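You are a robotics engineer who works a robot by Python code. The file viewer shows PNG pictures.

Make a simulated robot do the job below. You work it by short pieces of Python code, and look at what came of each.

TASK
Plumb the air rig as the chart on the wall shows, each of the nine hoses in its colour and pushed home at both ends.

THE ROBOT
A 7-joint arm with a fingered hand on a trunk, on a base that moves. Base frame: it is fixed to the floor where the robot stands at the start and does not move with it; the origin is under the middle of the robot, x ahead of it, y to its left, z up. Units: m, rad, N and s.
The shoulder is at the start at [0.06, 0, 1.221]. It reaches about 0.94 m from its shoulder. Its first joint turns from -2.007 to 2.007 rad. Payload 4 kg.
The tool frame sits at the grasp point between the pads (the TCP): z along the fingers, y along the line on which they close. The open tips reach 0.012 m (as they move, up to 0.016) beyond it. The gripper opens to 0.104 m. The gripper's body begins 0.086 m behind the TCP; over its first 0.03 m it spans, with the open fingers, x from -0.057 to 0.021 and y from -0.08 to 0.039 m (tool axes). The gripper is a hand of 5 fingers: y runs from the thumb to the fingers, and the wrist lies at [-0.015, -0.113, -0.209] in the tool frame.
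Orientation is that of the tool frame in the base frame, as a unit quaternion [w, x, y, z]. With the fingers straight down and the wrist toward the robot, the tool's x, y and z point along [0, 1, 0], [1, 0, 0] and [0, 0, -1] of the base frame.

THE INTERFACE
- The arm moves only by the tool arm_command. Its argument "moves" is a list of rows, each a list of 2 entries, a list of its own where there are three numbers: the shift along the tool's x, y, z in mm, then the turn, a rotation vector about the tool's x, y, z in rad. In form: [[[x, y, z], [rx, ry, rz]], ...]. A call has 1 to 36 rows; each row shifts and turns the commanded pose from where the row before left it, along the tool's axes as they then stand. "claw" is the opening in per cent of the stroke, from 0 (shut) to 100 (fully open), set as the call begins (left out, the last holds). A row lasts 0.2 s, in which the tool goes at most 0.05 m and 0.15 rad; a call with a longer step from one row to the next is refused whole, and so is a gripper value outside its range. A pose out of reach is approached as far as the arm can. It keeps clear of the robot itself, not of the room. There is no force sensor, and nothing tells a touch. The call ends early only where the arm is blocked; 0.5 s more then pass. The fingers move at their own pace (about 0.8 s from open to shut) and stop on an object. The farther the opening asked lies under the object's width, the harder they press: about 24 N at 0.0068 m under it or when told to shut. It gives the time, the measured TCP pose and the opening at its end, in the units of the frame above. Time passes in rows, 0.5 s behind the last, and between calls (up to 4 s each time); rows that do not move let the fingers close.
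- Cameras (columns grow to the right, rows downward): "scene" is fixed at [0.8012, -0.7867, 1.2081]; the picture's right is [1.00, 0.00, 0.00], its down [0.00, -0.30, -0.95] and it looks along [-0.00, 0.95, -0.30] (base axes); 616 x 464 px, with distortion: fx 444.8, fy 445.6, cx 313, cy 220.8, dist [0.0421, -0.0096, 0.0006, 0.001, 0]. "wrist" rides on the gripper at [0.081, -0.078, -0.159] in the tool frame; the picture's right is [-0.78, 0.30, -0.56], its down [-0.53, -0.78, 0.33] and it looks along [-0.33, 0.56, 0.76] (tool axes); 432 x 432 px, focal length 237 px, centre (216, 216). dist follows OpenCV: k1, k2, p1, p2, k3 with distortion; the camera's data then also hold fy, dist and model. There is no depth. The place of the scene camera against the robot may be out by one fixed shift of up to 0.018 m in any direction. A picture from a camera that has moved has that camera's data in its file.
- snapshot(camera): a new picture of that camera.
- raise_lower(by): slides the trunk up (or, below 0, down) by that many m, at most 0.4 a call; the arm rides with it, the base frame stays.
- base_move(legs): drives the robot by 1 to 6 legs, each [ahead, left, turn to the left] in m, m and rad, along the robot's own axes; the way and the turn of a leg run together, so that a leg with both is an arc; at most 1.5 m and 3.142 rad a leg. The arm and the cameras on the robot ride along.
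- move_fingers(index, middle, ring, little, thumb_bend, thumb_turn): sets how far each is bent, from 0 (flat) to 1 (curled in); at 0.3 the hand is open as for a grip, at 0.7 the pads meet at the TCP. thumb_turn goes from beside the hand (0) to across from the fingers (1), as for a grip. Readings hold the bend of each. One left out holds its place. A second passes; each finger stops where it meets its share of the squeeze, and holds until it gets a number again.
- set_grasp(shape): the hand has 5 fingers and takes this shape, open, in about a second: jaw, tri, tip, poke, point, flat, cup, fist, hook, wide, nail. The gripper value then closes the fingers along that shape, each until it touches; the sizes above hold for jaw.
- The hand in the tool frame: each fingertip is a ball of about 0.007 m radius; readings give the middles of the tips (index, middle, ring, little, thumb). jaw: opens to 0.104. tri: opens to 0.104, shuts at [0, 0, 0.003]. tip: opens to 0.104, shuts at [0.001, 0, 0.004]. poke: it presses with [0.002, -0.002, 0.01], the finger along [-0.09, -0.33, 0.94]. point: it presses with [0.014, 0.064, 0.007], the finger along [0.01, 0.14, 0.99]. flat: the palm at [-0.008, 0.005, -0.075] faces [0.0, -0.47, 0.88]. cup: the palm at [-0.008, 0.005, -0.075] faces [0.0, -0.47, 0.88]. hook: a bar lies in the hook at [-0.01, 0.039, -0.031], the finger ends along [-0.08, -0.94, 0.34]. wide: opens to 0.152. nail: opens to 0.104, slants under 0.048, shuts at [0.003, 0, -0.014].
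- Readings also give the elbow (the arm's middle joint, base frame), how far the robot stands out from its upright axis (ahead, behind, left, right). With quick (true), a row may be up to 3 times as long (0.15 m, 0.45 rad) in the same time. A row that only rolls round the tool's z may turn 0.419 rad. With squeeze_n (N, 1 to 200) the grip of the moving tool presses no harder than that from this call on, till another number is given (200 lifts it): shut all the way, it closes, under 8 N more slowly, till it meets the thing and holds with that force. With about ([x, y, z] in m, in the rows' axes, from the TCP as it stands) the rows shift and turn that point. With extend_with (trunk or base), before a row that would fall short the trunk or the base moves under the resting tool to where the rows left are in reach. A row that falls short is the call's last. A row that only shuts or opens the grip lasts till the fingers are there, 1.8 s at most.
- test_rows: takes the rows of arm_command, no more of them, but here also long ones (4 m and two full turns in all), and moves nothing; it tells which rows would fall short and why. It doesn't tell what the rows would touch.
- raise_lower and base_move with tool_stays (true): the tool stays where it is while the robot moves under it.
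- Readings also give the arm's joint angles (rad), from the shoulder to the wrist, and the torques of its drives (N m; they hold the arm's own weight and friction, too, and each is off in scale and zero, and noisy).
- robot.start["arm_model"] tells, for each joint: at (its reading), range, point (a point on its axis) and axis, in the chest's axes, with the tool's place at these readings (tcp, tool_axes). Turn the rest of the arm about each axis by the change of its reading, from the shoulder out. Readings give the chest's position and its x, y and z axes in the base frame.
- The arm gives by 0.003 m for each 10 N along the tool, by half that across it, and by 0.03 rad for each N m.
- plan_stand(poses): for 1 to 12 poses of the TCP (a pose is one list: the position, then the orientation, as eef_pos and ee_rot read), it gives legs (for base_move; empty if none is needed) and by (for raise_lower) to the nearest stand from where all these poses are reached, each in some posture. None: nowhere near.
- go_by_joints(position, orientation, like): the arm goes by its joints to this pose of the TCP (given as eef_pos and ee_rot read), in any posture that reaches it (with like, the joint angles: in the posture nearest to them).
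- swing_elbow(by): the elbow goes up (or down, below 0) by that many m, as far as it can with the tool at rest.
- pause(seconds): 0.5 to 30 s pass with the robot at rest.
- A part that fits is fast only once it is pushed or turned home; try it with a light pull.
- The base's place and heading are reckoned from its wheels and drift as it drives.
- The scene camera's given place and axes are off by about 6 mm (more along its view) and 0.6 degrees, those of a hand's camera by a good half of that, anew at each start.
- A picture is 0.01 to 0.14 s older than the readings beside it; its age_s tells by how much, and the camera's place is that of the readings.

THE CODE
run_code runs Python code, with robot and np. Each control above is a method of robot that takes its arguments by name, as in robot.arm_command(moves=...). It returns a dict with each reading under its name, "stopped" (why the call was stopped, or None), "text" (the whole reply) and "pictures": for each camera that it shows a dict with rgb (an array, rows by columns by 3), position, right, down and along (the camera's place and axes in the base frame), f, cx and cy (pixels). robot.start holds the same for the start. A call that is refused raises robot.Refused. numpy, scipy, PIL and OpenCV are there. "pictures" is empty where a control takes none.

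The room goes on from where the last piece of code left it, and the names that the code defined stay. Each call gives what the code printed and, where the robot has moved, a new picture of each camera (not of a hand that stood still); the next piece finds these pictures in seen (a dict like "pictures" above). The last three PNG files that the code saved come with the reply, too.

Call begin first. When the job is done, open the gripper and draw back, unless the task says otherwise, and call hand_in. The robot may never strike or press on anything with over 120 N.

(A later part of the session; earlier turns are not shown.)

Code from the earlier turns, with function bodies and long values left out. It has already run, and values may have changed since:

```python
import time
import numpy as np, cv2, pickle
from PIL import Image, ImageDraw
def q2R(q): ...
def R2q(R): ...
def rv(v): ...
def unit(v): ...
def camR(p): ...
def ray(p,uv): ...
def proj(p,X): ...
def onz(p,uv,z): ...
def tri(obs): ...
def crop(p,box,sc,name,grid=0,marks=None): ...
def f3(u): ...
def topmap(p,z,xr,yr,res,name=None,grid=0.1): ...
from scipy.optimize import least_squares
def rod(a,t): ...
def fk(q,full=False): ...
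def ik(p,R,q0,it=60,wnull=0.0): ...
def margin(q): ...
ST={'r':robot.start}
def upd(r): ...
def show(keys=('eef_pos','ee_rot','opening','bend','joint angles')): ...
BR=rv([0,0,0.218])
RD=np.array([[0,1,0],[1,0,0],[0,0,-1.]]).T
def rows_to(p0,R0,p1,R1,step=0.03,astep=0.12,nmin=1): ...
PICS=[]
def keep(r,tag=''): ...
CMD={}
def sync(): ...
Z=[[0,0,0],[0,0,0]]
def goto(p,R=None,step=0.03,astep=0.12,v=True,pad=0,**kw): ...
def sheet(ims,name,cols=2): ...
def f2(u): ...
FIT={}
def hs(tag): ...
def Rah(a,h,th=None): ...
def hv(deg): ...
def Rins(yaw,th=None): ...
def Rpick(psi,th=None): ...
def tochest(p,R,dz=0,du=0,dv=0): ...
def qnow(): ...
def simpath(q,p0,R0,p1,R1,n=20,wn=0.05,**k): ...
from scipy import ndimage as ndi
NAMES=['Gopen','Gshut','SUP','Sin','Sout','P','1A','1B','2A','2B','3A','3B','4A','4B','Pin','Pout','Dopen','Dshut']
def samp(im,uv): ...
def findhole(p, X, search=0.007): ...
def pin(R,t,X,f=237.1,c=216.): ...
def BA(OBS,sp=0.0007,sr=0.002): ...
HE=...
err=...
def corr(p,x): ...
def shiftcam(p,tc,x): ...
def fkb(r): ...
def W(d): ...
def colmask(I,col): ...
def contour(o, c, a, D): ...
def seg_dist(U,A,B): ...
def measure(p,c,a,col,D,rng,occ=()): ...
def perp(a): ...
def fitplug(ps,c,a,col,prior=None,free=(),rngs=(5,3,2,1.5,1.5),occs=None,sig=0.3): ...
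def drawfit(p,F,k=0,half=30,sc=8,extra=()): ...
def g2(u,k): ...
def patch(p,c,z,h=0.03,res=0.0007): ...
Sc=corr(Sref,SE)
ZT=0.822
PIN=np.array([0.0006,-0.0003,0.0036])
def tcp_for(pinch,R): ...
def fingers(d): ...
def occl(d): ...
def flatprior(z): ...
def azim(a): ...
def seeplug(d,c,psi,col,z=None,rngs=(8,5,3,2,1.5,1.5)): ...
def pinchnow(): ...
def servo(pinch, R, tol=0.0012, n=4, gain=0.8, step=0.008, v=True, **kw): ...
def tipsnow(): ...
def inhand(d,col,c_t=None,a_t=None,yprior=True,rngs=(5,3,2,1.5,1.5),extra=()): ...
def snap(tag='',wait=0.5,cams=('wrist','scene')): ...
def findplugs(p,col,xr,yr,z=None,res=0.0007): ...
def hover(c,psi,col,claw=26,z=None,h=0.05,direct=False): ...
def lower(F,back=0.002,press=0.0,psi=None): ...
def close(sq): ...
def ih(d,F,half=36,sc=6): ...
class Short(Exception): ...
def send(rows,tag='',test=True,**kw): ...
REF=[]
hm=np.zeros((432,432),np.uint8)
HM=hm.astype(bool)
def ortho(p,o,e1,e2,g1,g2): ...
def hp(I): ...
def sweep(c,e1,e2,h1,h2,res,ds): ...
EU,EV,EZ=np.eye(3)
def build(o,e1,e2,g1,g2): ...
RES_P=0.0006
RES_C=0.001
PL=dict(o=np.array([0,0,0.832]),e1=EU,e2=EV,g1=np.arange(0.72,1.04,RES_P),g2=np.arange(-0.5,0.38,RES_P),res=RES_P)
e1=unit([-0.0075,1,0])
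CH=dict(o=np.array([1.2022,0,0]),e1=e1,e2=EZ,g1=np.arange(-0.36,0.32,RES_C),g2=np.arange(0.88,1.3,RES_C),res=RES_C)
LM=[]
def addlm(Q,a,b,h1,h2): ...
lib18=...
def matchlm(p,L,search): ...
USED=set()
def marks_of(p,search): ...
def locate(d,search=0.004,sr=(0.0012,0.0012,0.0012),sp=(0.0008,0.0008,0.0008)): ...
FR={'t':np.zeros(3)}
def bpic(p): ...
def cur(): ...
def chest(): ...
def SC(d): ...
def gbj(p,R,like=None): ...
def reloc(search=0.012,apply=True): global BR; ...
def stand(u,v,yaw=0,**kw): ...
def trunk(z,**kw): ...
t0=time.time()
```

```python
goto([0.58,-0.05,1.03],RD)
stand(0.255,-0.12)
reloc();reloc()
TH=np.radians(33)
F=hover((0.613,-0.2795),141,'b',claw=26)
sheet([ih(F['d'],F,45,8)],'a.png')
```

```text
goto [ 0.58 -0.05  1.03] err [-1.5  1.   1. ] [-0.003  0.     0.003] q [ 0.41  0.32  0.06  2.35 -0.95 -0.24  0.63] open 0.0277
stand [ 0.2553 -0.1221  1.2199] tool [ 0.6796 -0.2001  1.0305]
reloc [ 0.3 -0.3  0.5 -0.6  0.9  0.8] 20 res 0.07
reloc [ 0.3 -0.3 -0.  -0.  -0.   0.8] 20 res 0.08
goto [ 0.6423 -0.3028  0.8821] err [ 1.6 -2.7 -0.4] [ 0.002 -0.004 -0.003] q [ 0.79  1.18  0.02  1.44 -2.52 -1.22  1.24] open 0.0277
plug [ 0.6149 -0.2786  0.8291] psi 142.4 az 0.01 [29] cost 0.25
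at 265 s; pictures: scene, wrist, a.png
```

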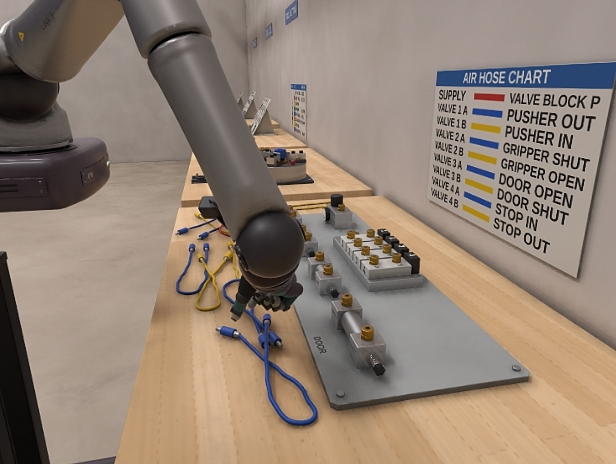

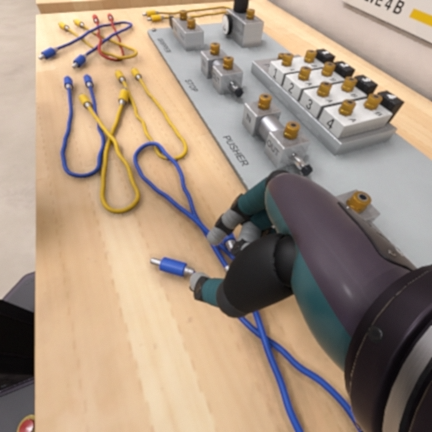

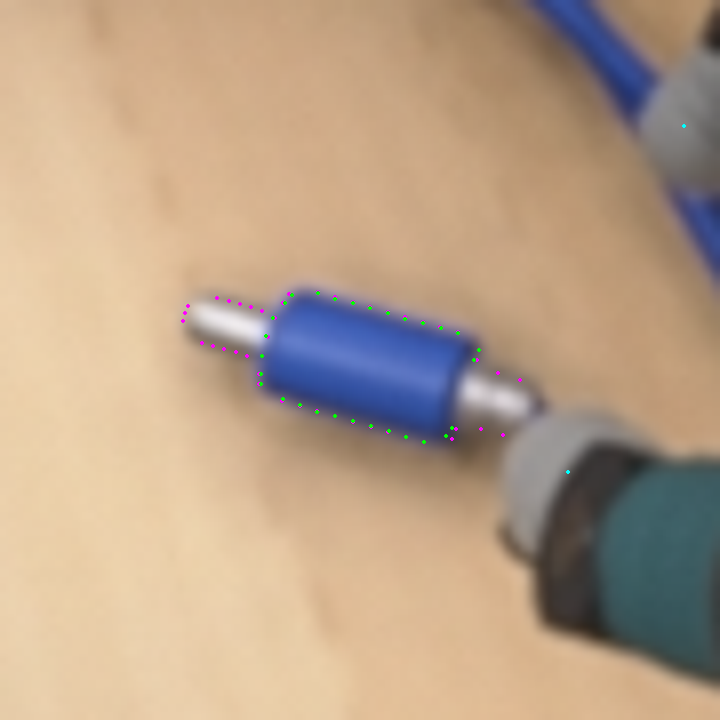

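```python
TH=np.radians(25)
F2=lower(F,back=0.0,press=0.001)
close(24)
d1=snap('closed');H1=inhand(d1,'b')
goto(CMD['p']+[-0.015,0,0.04],step=0.008);d2=snap('lift');H=H2=inhand(d2,'b')
R0=CMD['R'].copy();pp=pinchnow()+[0,0,0.005];ims=[ih(d1,H1)];ims2=[];th0=np.arctan2(H['at'][2],H['at'][0])
for ang in [15,30,40,50,60,70,80,90]:
    R=R0@rv([0,-np.radians(ang),0]);goto(tcp_for(pp,R),R,step=0.01,astep=0.06,v=False)
    d=snap('pitch2');print(ang,end=' ');H=inhand(d,'b',H['ct'],H['at']);ims.append(ih(d,H));ims2.append(crop(d['scene'],(150,240,350,440),2,None))
    if ST['r']['opening']<0.002 or np.arctan2(H['at'][2],H['at'][0])<th0-0.14: break
sheet(ims,'a.png',4);sheet(ims2,'b.png',4)
```

```text
servo [ 0.6149 -0.2786  0.8374] err [ 1.  -0.7 -0.1] [ 0.005 -0.    -0.004] tries 0 open 0.0277
plug [ 0.6162 -0.2796  0.8296] psi 142.6 az 0.00 [27] cost 0.81
tips z 0.0079 0.0088 mid-g [-1.4 -1.2  1. ]
closed 0.0067 [0.0018, 0.0089, 0.0039] [0.0017, -0.0142, 0.003]
inhand: along -0.1 side -1.0 y -1.3 | theta 27.4 ay -1.8 [20] cost 0.64 tips [0.0018 0.0089 0.0039] [ 0.0017 -0.0142  0.003 ]
goto [ 0.6015 -0.2797  0.8715] err [-0.8 -1.3 -0.1] [ 0.004 -0.003 -0.004] q [ 0.84  1.08  0.04  1.7  -2.48 -0.99  1.02] open 0.0068
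inhand: along -0.4 side 0.2 y -1.6 | theta 28.2 ay -4.4 [19] cost 0.59 tips [0.0046 0.0096 0.0035] [ 0.0022 -0.0152  0.0028]
15 inhand: along -0.4 side -0.7 y -1.4 | theta 24.3 ay 4.9 [20] cost 0.68 tips [0.0015 0.0088 0.004 ] [ 0.0032 -0.0144  0.0031]
30 inhand: along 0.1 side 1.0 y -0.5 | theta 32.3 ay 3.5 [18] cost 0.18 tips [0.0015 0.0088 0.004 ] [ 0.0008 -0.0147  0.0027]
40 inhand: along -0.3 side 0.5 y -0.8 | theta 36.7 ay 2.6 [16] cost 0.21 tips [0.0015 0.0088 0.004 ] [ 0.0008 -0.0147  0.0027]
50 inhand: along -0.6 side 0.2 y -1.1 | theta 39.6 ay 3.3 [17] cost 0.44 tips [0.0015 0.0088 0.004 ] [ 0.0008 -0.0147  0.0027]
60 inhand: along 0.9 side 2.0 y -1.2 | theta 28.7 ay 2.4 [14] cost 0.31 tips [0.001  0.0078 0.0035] [ 0.0008 -0.0147  0.0027]
Traceback (most recent call last):
  File "code40", line 9, in <module>
    R=R0@rv([0,-np.radians(ang),0]);goto(tcp_for(pp,R),R,step=0.01,astep=0.06,v=False)
                                    ~~~~^^^^^^^^^^^^^^^^^^^^^^^^^^^^^^^^^^^^^^^^^^^^^^
Short: would fall short: row 1, 2, 3 (row 1: joint 1, 5 at its end (1 is at the shoulder); short by 0.001 m and 0.07 rad; another posture of the arm reaches the last pose; with extend_with the robot looks for a place from which the rows are in reach)
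fingertips at the last pose, as now bent (base frame): [[0.65, -0.138, 0.872], [0.611, -0.132, 0.923], [0.617, -0.136, 0.94], [0.621, -0.139, 0.952], [0.64, -0.159, 0.873]]
at 284 s; pictures: scene, wrist
```

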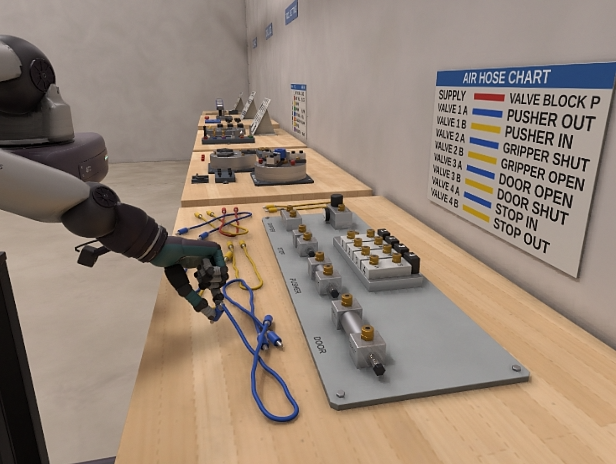

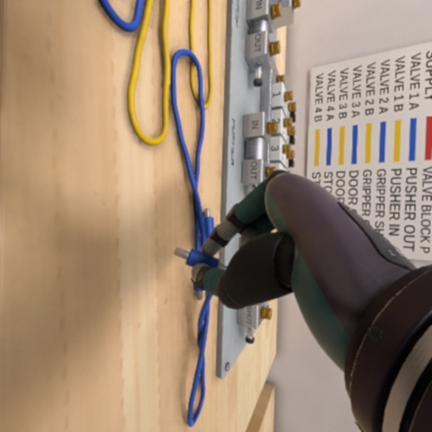

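```python
sheet(ims,'a.png',4);show()
ps=[d for d in PICS if d['tag']=='pitch2'];ims2=[]
for d in ps[1:]:
    p=SC(d);u=proj(p,d['tool'][0]);ims2.append(crop(p,(u[0]-30,u[1]-40,u[0]+90,u[1]+80),7,None))
sheet(ims2,'b.png',2)
```

```text
{'eef_pos': [0.645, -0.1457, 0.8759], 'ee_rot': [0.29, 0.209, 0.931, -0.065], 'opening': 0.0074, 'bend': [0.69, 1.0, 1.0, 1.0, 0.65, 1.0], 'joint angles': [1.96, 1.553, 0.822, 2.306, -2.871, 0.251, 0.035]}
at 284 s; pictures: a.png, b.png
```

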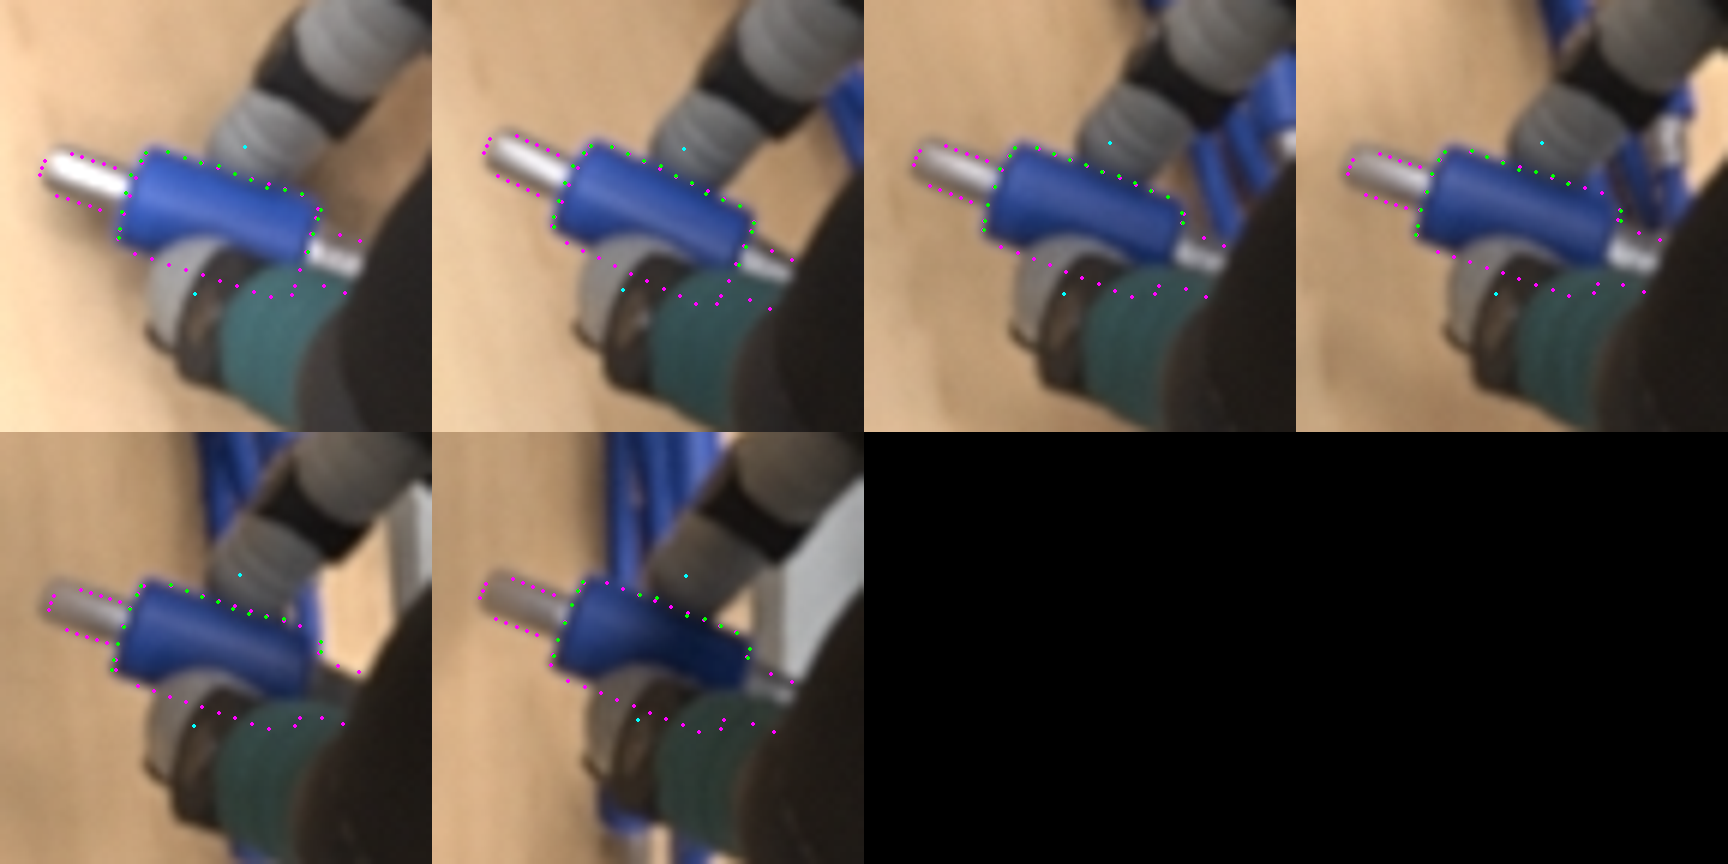

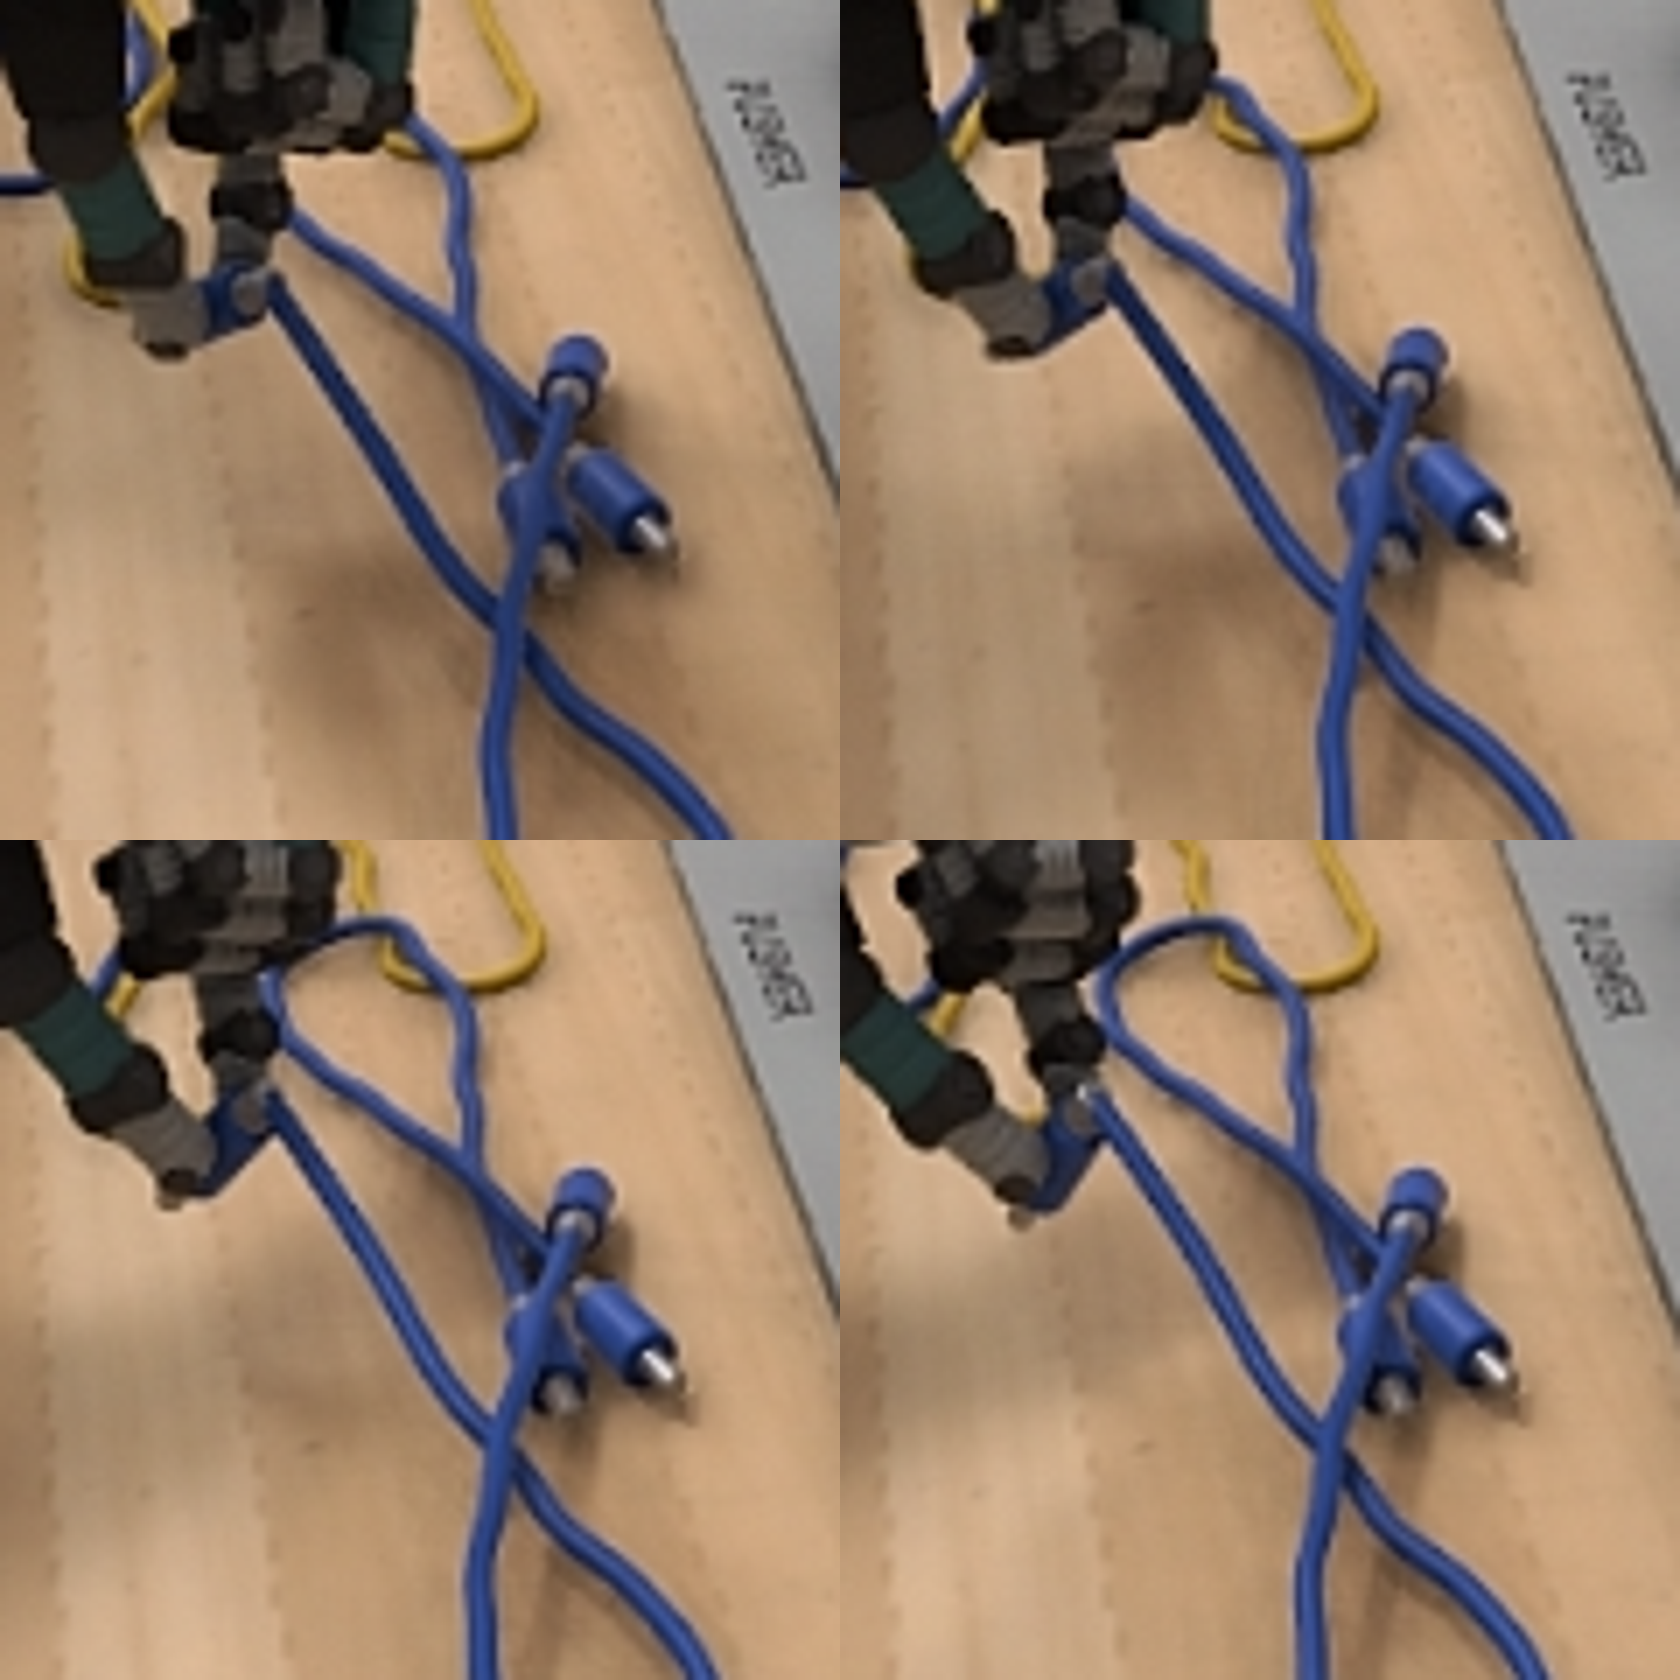

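```python
R=R0@rv([0,-np.radians(45),0]);goto(tcp_for(pp,R),R,step=0.01,astep=0.06)
stand(0.13,-0.12,tool_stays=True);show()
d=snap();H=inhand(d,'b',H['ct'],H['at'])
sheet([ih(d,H)],'a.png')
```

```text
goto [ 0.5985 -0.2791  0.877 ] err [ 0.7 -0.4  0. ] [ 0.    -0.004 -0.001] q [ 1.68  1.27  0.76  2.22 -2.49  0.04  0.13] open 0.0
stand [ 0.1293 -0.1205  1.2309] tool [ 0.5977 -0.2793  0.8773]
{'eef_pos': [0.6447, -0.1441, 0.8773], 'ee_rot': [0.17, 0.214, 0.961, -0.037], 'opening': 0.0, 'bend': [0.71, 0.93, 0.95, 0.96, 0.7, 1.0], 'joint angles': [1.299, 1.244, 0.763, 1.946, -2.286, -0.012, 0.234]}
inhand: along 0.7 side 0.1 y -0.0 | theta 21.1 ay 2.5 [4] cost 0.18 tips [ 0.0029 -0.0007  0.0022] [-0.0075 -0.0017  0.0018]
at 293 s; pictures: scene, wrist, a.png
```

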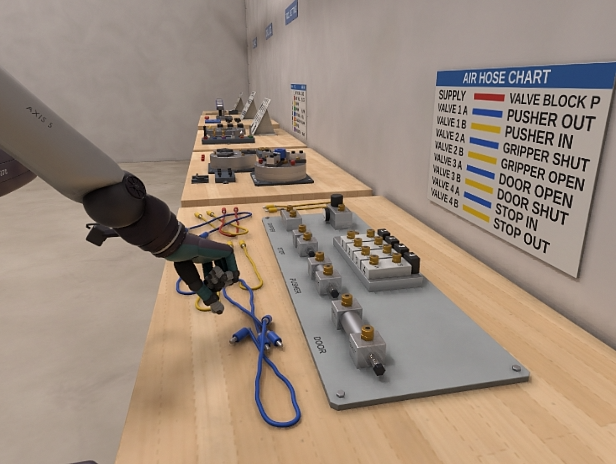

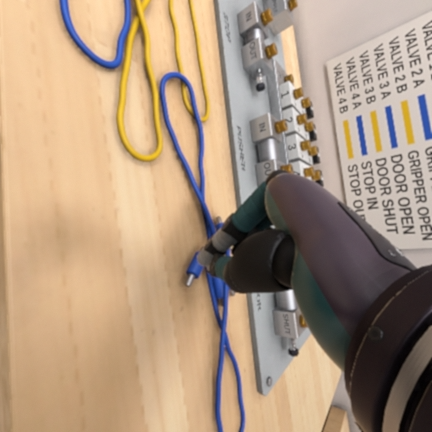

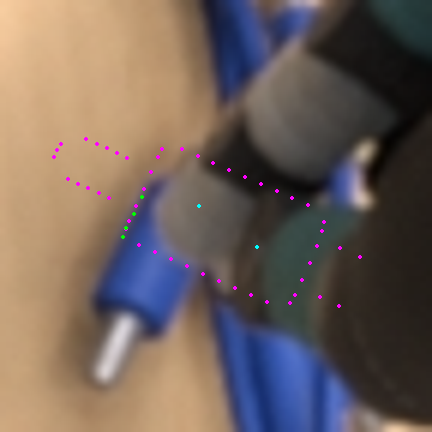

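```python
send([Z]*5,claw=26)
goto(CMD['p']+[0.02,0,0.12])
gbj([0.66,-0.38,0.98],RD,like=[0.1,1.0,-0.8,1.7,-1.2,-0.9,1.3])
d=reloc()
a=topmap(W(d),ZT+0.0074,(0.48,0.8),(-0.6,-0.1),0.0006,None,grid=0.05)
goto([0.62,0.0,0.98],RD);d=snap('look')
for col in 'by':
    for o in findplugs(W(d),col,(0.48,0.8),(-0.1,0.3)): print(col,o)
sheet([a,topmap(W(d),ZT+0.0074,(0.48,0.8),(-0.25,0.25),0.0006,None,grid=0.05)],'a.png',1)
```

```text
goto [ 0.6177 -0.2793  0.9973] err [-0.2 -1.4  0. ] [0. 0. 0.] q [ 1.1   0.74  0.61  1.99 -2.21 -0.33  0.55] open 0.0276
gbj [ 0.66 -0.38  0.98] err [-0.2  0.6 -1.2] [0.    0.    0.002] q [ 0.04  1.   -0.86  1.74 -1.34 -0.91  1.26]
reloc [ 0.5 -0.2 -5.2 -0.  -1.7  0.9] 6 res 0.08
goto [0.62 0.   0.98] err [ 0.8  0.1 -1. ] [-0.002 -0.001 -0.002] q [-0.95  0.76 -0.73  2.14 -0.68 -0.28  1.23] open 0.0276
b (array([0.571 , 0.1297, 0.8294]), np.float64(87.81014831116134), 260)
y (array([0.6603, 0.1348, 0.8294]), np.float64(94.68345370604565), 337)
y (array([0.6293, 0.1334, 0.8294]), np.float64(97.1416641097976), 335)
y (array([0.6248, 0.0562, 0.8294]), np.float64(58.4508804482855), 407)
y (array([0.5593, 0.0642, 0.8294]), np.float64(97.99987892099364), 318)
at 307 s; pictures: scene, wrist, a.png
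```

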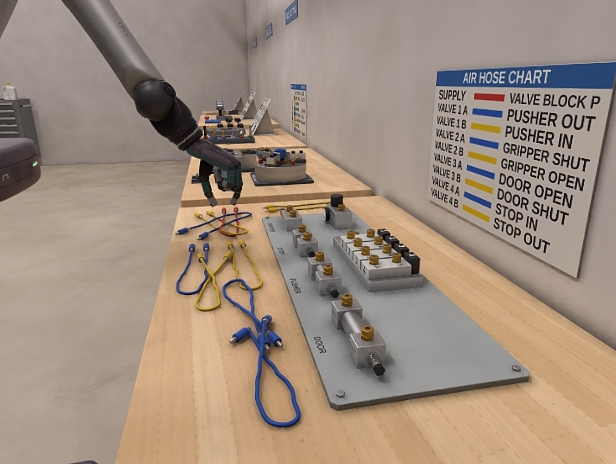

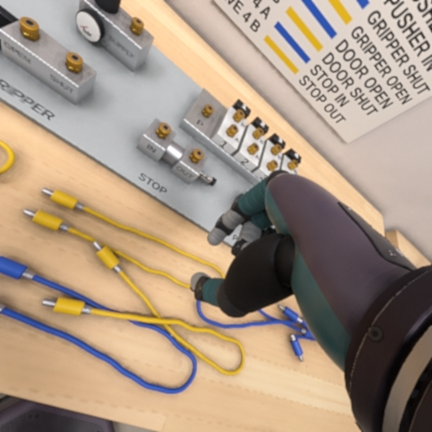

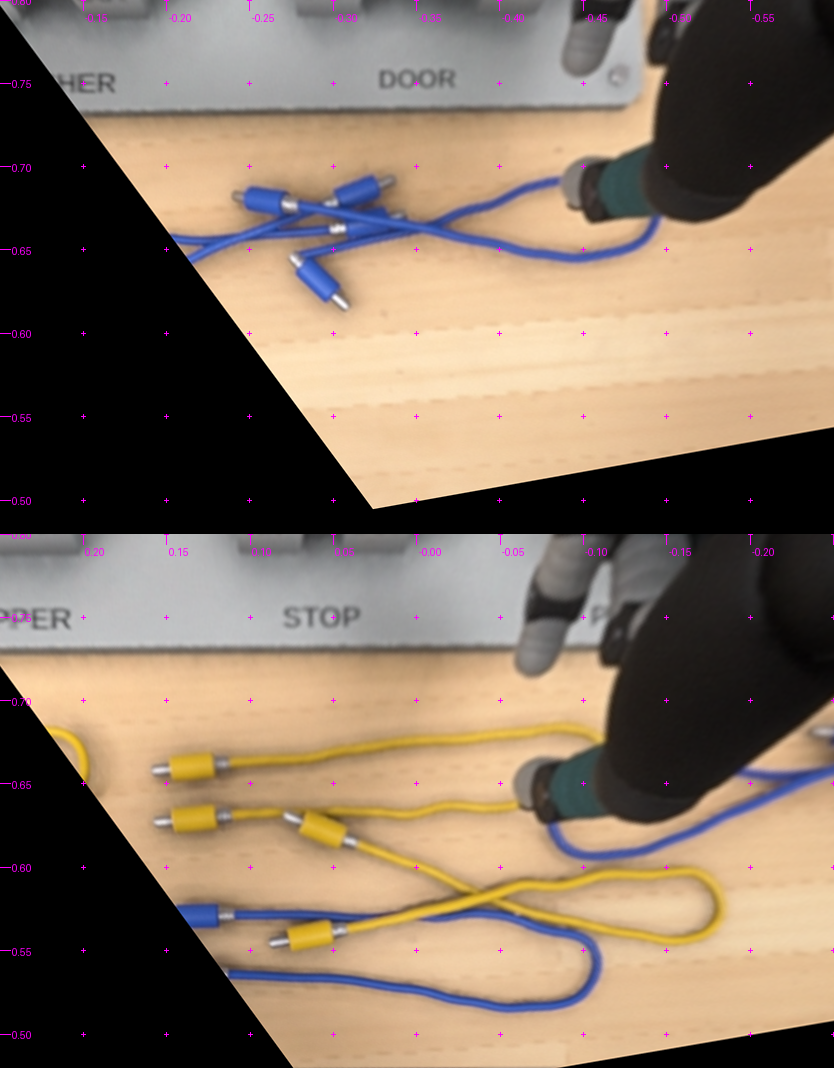

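```python
reloc()
TH=np.radians(20)
F=hover((0.535,0.13),90,'b',claw=24)
F2=lower(F,back=0.0,press=0.001)
def watch(col,n,dt,name,H=None):
    ims=[];t0=ST['r']['t']
    for k in range(n):
        d=snap('watch',wait=dt);print('%.0f'%(d['r']['t']-t0),d['r']['opening'],end=' ');H=inhand(d,col,*((H['ct'],H['at']) if H else ()));ims.append(ih(d,H,30,5))
        if d['r']['opening']<0.002: break
    sheet(ims,name,6);return H
close(24);goto(CMD['p']+[0,0,0.009],step=0.004)
H=watch('b',12,3,'a.png')
```

```text
reloc [-0.3 -0.3  2.4  0.4 -0.3  0.5] 19 res 0.07
goto [0.5353 0.0932 0.8826] err [-1.6 -0.9 -1.7] [-0.002  0.    -0.   ] q [-1.1   1.12 -0.58  2.25 -0.2  -0.83  1.3 ] open 0.027
plug [0.5371 0.1338 0.8291] psi 89.0 az -0.02 [29] cost 0.19
servo [0.5371 0.1338 0.8374] err [ 0.3 -0.9 -0.3] [-0.003  0.002  0.002] tries 1 open 0.027
plug [0.5367 0.1345 0.8293] psi 90.1 az 0.05 [23] cost 0.29
tips z 0.0059 0.0079 mid-g [ 1.1 -3.3 -0.5]
closed 0.0096 [0.0011, 0.012, 0.0045] [-0.0001, -0.0103, 0.0015]
goto [0.5372 0.1315 0.8409] err [-1.7 -1.5  0.1] [-0.004  0.003  0.002] q [-1.17  1.23 -0.52  2.12 -0.06 -0.75  1.32] open 0.0096
3 0.0096 inhand: along 2.3 side 1.3 y -0.5 | theta 15.1 ay -2.1 [19] cost 0.25 tips [0.0011 0.012  0.0045] [-0.0001 -0.0103  0.0015]
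6 0.0087 inhand: along 2.1 side 1.1 y -0.8 | theta 15.0 ay -8.3 [18] cost 0.30 tips [0.0018 0.0115 0.0038] [-0.0009 -0.01    0.003 ]
9 0.0087 inhand: along 2.0 side 0.8 y -0.5 | theta 15.2 ay -4.1 [18] cost 0.22 tips [0.0018 0.0115 0.0038] [ 0.0014 -0.0111  0.0029]
12 0.0087 inhand: along 2.0 side 0.8 y -0.5 | theta 15.8 ay -4.1 [18] cost 0.25 tips [0.0018 0.0115 0.0038] [ 0.0014 -0.0111  0.0029]
15 0.0088 inhand: along 1.9 side 1.2 y 0.0 | theta 10.0 ay 6.0 [17] cost 0.25 tips [0.0012 0.0114 0.0042] [ 0.0044 -0.011   0.0032]
18 0.0085 inhand: along 2.0 side 1.3 y -0.4 | theta 14.1 ay 0.3 [18] cost 0.29 tips [0.0012 0.0114 0.0042] [ 0.0011 -0.0114  0.0027]
21 0.0092 inhand: along 2.5 side 1.8 y -1.0 | theta 14.6 ay -4.7 [18] cost 0.47 tips [0.001  0.0102 0.0024] [-0.0004 -0.012   0.0031]
24 0.0094 inhand: along 2.4 side 1.9 y -0.3 | theta 14.5 ay 3.6 [17] cost 0.52 tips [0.001  0.0102 0.0024] [ 0.0022 -0.0123  0.0028]
27 0.0094 inhand: along 1.7 side 1.5 y -0.8 | theta 16.0 ay -6.2 [18] cost 0.47 tips [0.001  0.0102 0.0024] [ 0.     -0.0126  0.0034]
30 0.0085 inhand: along 2.2 side 2.1 y -0.4 | theta 14.0 ay 0.1 [18] cost 0.45 tips [0.0014 0.0109 0.0033] [ 0.0003 -0.0123  0.0029]
33 0.0084 inhand: along 2.5 side 2.4 y -0.8 | theta 14.1 ay -2.1 [19] cost 0.47 tips [0.0014 0.0109 0.0033] [-0.0009 -0.0112  0.0022]
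36 0.0084 inhand: along 2.6 side 2.2 y -0.9 | theta 15.3 ay -2.0 [19] cost 0.55 tips [0.0014 0.0109 0.0033] [-0.0009 -0.0112  0.0022]
at 355 s; pictures: scene, wrist, a.png
```

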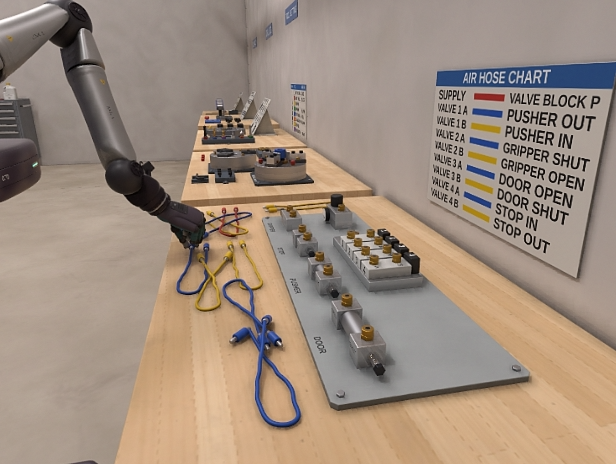

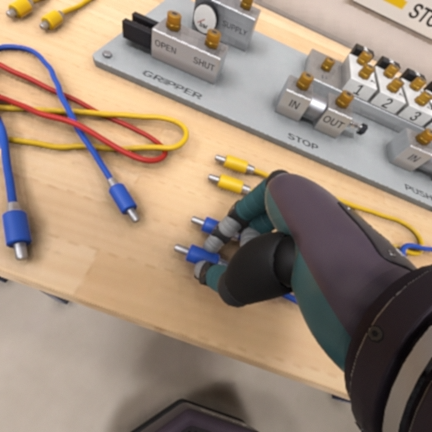

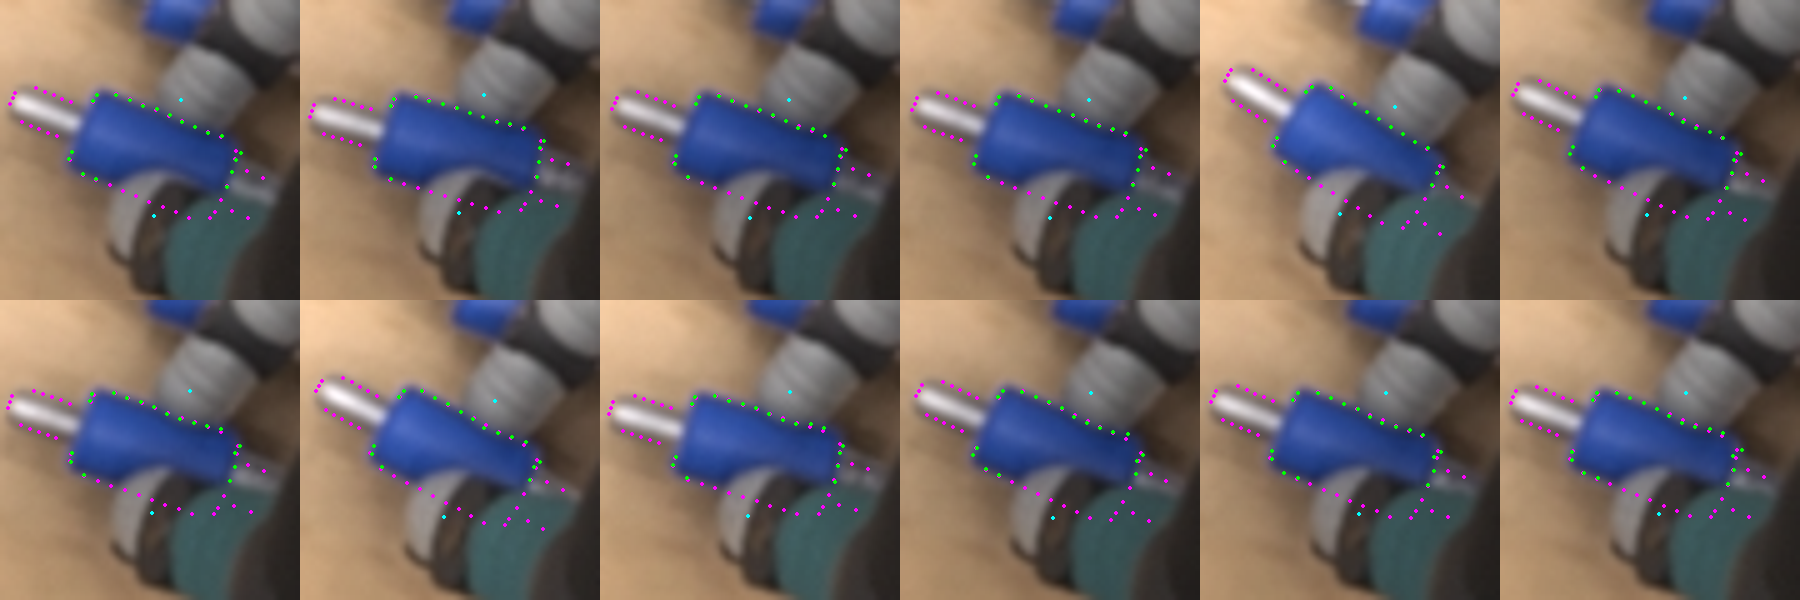

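```python
def regrip(col,dz):
    goto(CMD['p']+[0,0,-dz],step=0.004,v=False);send([Z]*4,claw=24)
    goto(CMD['p']+[0,0,0.008],step=0.004,v=False);d=snap()
    P,R=d['tool'];F=seeplug(d,P+R@PIN,azim(R@[np.cos(TH),0,np.sin(TH)]),col);F['col']=col;F['z']=ZT+0.0074
    return lower(F,back=0,press=0.001)
regrip('b',0.008)
close(5);goto(CMD['p']+[0,0,0.012],step=0.004)
H=watch('b',12,3,'a.png')
```

```text
plug [0.5394 0.1338 0.8291] psi 90.3 az 0.07 [28] cost 0.44
servo [0.5394 0.1338 0.8374] err [-0.5 -1.4 -1.4] [ 0.004  0.002 -0.   ] tries 1 open 0.0247
plug [0.5381 0.1341 0.8293] psi 88.7 az 0.05 [22] cost 0.22
tips z 0.0073 0.0088 mid-g [-0.5 -2.3  0.6]
closed 0.0102 [0.0011, 0.0117, 0.0042] [0.0005, -0.0142, 0.0022]
goto [0.538  0.132  0.8442] err [ 1.  -0.8 -0.6] [ 0.004  0.002 -0.   ] q [-1.15  1.22 -0.52  2.12 -0.08 -0.77  1.3 ] open 0.0095
3 0.0095 inhand: along 1.0 side 0.5 y -0.0 | theta 14.9 ay -1.7 [19] cost 0.25 tips [0.0011 0.0117 0.0042] [ 0.0005 -0.0142  0.0022]
6 0.0095 inhand: along 1.0 side 0.4 y -0.0 | theta 14.5 ay -1.6 [19] cost 0.23 tips [0.0011 0.0117 0.0042] [ 0.0005 -0.0142  0.0022]
9 0.0095 inhand: along 1.0 side 0.5 y -0.1 | theta 14.6 ay -1.8 [19] cost 0.26 tips [0.0011 0.0117 0.0042] [ 0.0005 -0.0142  0.0022]
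12 0.0095 inhand: along 1.0 side 0.5 y -0.1 | theta 14.5 ay -1.9 [18] cost 0.31 tips [0.0011 0.0117 0.0042] [ 0.0005 -0.0142  0.0022]
15 0.0095 inhand: along 1.0 side 0.6 y -0.0 | theta 14.3 ay -1.6 [18] cost 0.26 tips [0.0011 0.0117 0.0042] [ 0.0005 -0.0142  0.0022]
18 0.0095 inhand: along 1.0 side 0.6 y -0.0 | theta 14.6 ay -1.5 [18] cost 0.20 tips [0.0011 0.0117 0.0042] [ 0.0005 -0.0142  0.0022]
21 0.0095 inhand: along 1.0 side 0.6 y -0.0 | theta 14.8 ay -1.5 [19] cost 0.25 tips [0.0011 0.0117 0.0042] [ 0.0005 -0.0142  0.0022]
24 0.0095 inhand: along 1.0 side 0.5 y -0.0 | theta 15.3 ay -1.6 [19] cost 0.27 tips [0.0011 0.0117 0.0042] [ 0.0005 -0.0142  0.0022]
27 0.0095 inhand: along 1.0 side 0.5 y -0.1 | theta 14.3 ay -1.8 [19] cost 0.27 tips [0.0011 0.0117 0.0042] [ 0.0005 -0.0142  0.0022]
30 0.0095 inhand: along 1.0 side 0.6 y 0.0 | theta 15.1 ay -1.8 [18] cost 0.25 tips [0.0011 0.0117 0.0042] [ 0.0005 -0.0142  0.0022]
33 0.0095 inhand: along 1.0 side 0.5 y -0.0 | theta 15.1 ay -1.7 [19] cost 0.35 tips [0.0011 0.0117 0.0042] [ 0.0005 -0.0142  0.0022]
36 0.0095 inhand: along 1.0 side 0.4 y -0.1 | theta 15.2 ay -1.7 [19] cost 0.29 tips [0.0011 0.0117 0.0042] [ 0.0005 -0.0142  0.0022]
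at 404 s; pictures: scene, wrist, a.png
```

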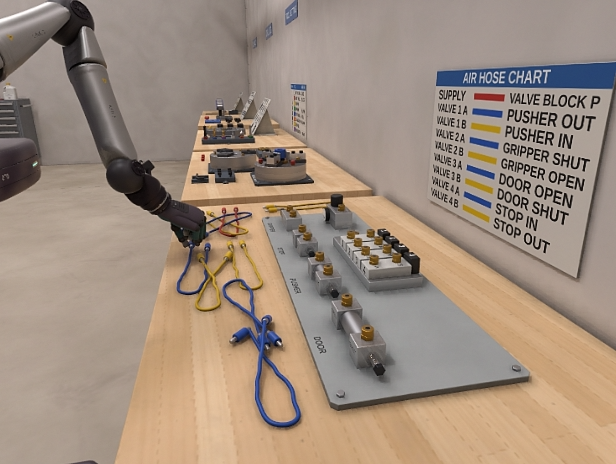

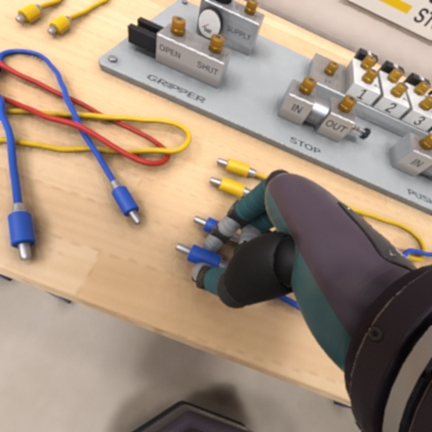

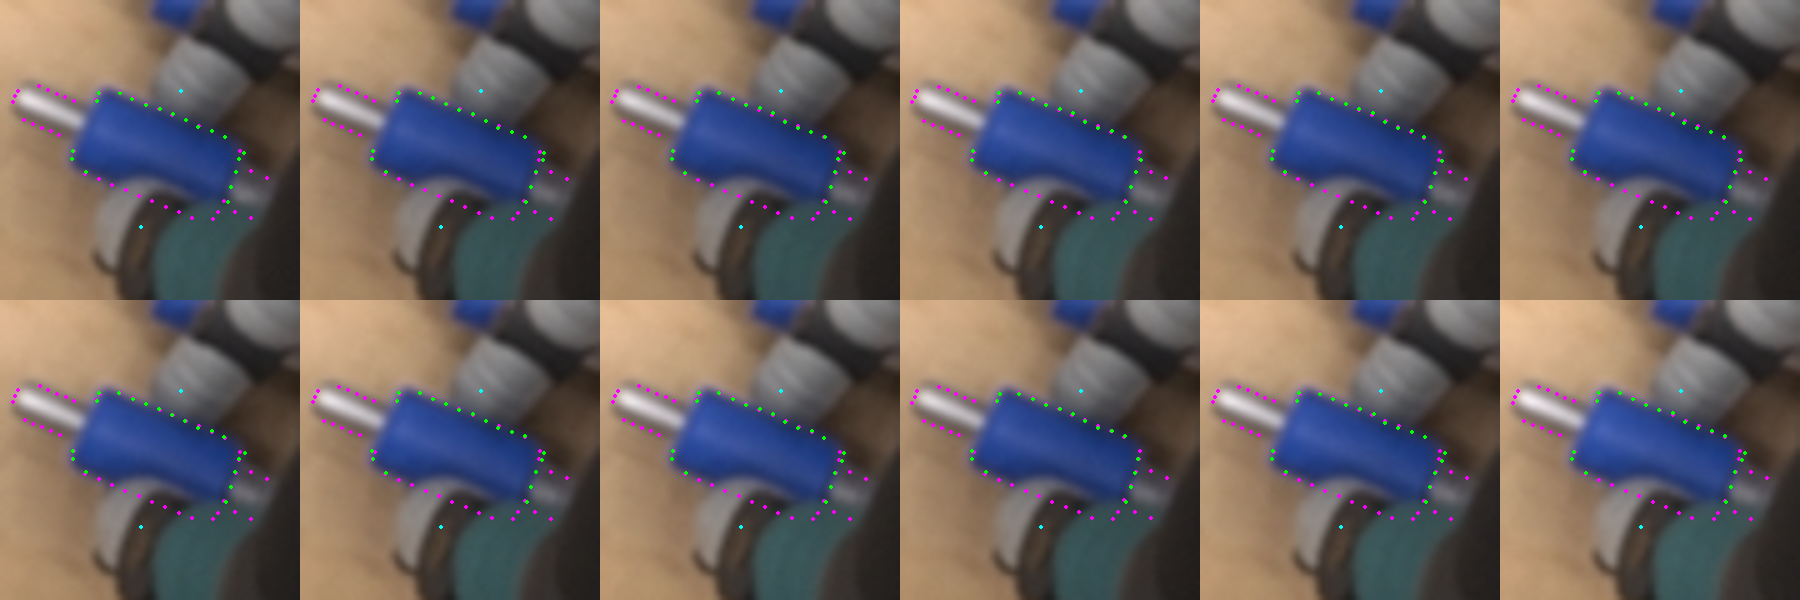

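```python
R0=CMD['R'].copy();pp=pinchnow()+[0.005,-0.005,0.03];ims=[];ims2=[]
for ang in [0,20,40,55,70,80,90]:
    R=R0@rv([0,-np.radians(ang),0]);goto(tcp_for(pp+[0,-0.012*ang/90,0.012*ang/90],R),R,step=0.01,astep=0.06,v=False)
    d=snap('pitch3');print(ang,d['r']['opening'],end=' ');H=inhand(d,'b',H['ct'],H['at']);ims.append(ih(d,H,30,6));p=SC(d);u=proj(p,d['tool'][0]);ims2.append(crop(p,(u[0]-30,u[1]-35,u[0]+40,u[1]+55),6,None))
    if ST['r']['opening']<0.002: break
sheet(ims,'a.png',4);sheet(ims2,'b.png',4);show()
```

```text
0 0.0095 inhand: along 1.4 side 0.3 y -0.1 | theta 9.7 ay 0.3 [17] cost 0.37 tips [0.0011 0.0117 0.0042] [ 0.0005 -0.0142  0.0022]
20 0.0096 inhand: along 2.3 side -0.7 y 0.4 | theta 5.1 ay -2.0 [13] cost 0.64 tips [0.0011 0.0117 0.0042] [ 0.0005 -0.0142  0.0022]
40 0.0003 inhand: along -4.9 side 0.0 y -0.0 | theta 5.1 ay 0.0 [0] cost 0.00 tips [0.0023 0.0047 0.0044] [ 0.0002 -0.0056  0.0028]
{'eef_pos': [0.5034, 0.2384, 0.8788], 'ee_rot': [0.135, 0.613, 0.771, -0.108], 'opening': 0.0003, 'bend': [0.7, 0.95, 0.97, 0.98, 0.7, 1.0], 'joint angles': [-1.538, 1.211, -0.764, 1.901, -0.084, 0.188, 1.159]}
at 411 s; pictures: scene, wrist, a.png, b.png
```

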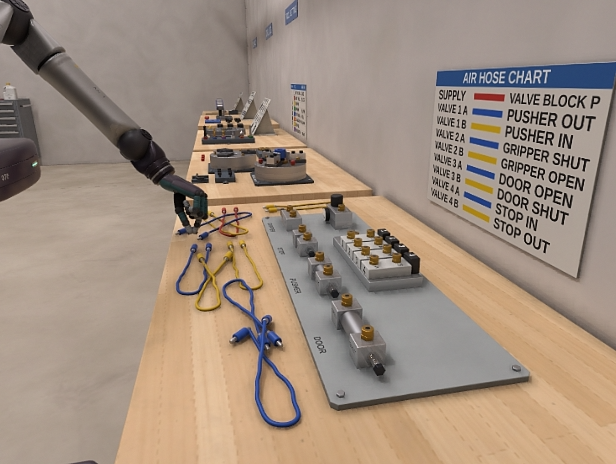

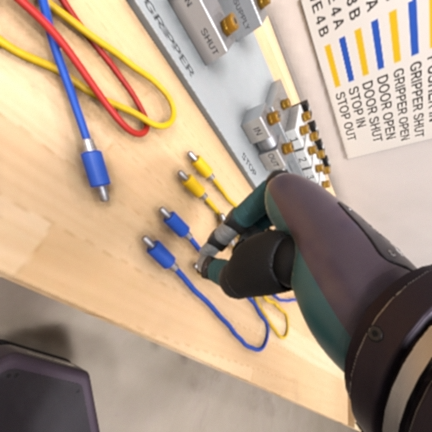

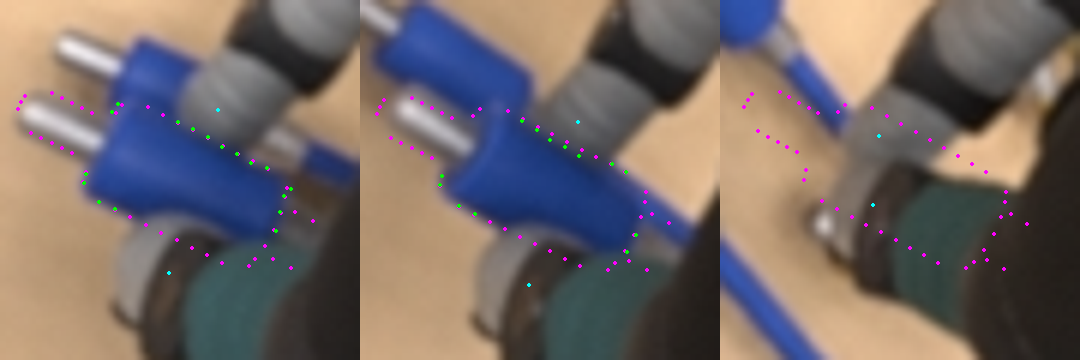

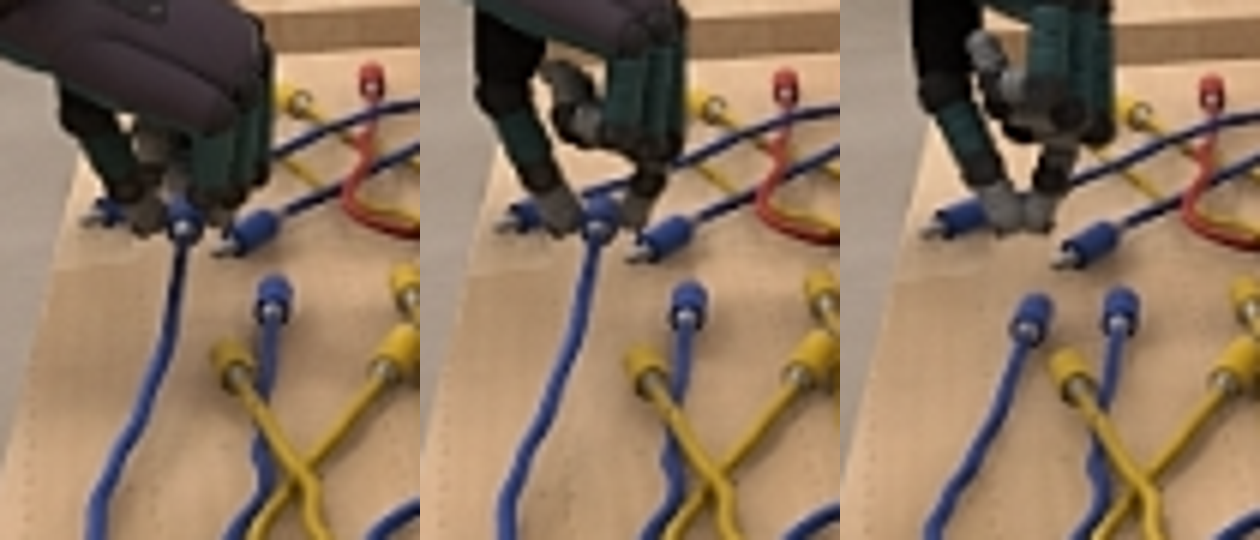

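```python
send([Z]*4,claw=24)
goto([0.60,0.02,0.96],RD);upd(robot.set_grasp(shape='tri'));send([Z]*5,claw=22);d=snap('look');show(('opening','fingertips'))
for col in 'by':
    for o in findplugs(W(d),col,(0.48,0.8),(-0.1,0.3)): print(col,o)
topmap(W(d),ZT+0.0074,(0.48,0.8),(-0.25,0.25),0.0006,'a.png',grid=0.05)
```

```text
goto [0.6  0.02 0.96] err [-0.2 -0.2  0.4] [-0.002  0.006 -0.001] q [-0.99  0.78 -0.67  2.18 -0.39 -0.28  1.01] open 0.0245
{'opening': 0.0212, 'fingertips': [[0.0092, 0.0181, 0.0041], [-0.0093, 0.0182, 0.0047], [-0.0245, -0.007, -0.0549], [-0.0356, -0.008, -0.0619], [-0.0002, -0.0196, 0.0031]]}
b (array([0.5779, 0.1303, 0.8294]), np.float64(87.84513372957186), 326)
b (array([0.5425, 0.1312, 0.8294]), np.float64(83.00471798760168), 340)
y (array([0.6613, 0.1342, 0.8294]), np.float64(93.18539161694359), 344)
y (array([0.6305, 0.1323, 0.8294]), np.float64(94.55844600514114), 341)
y (array([0.6255, 0.0554, 0.8294]), np.float64(59.83767736014635), 408)
y (array([0.5607, 0.0627, 0.8294]), np.float64(98.93467063835932), 316)
at 418 s; pictures: scene, wrist, a.png
```

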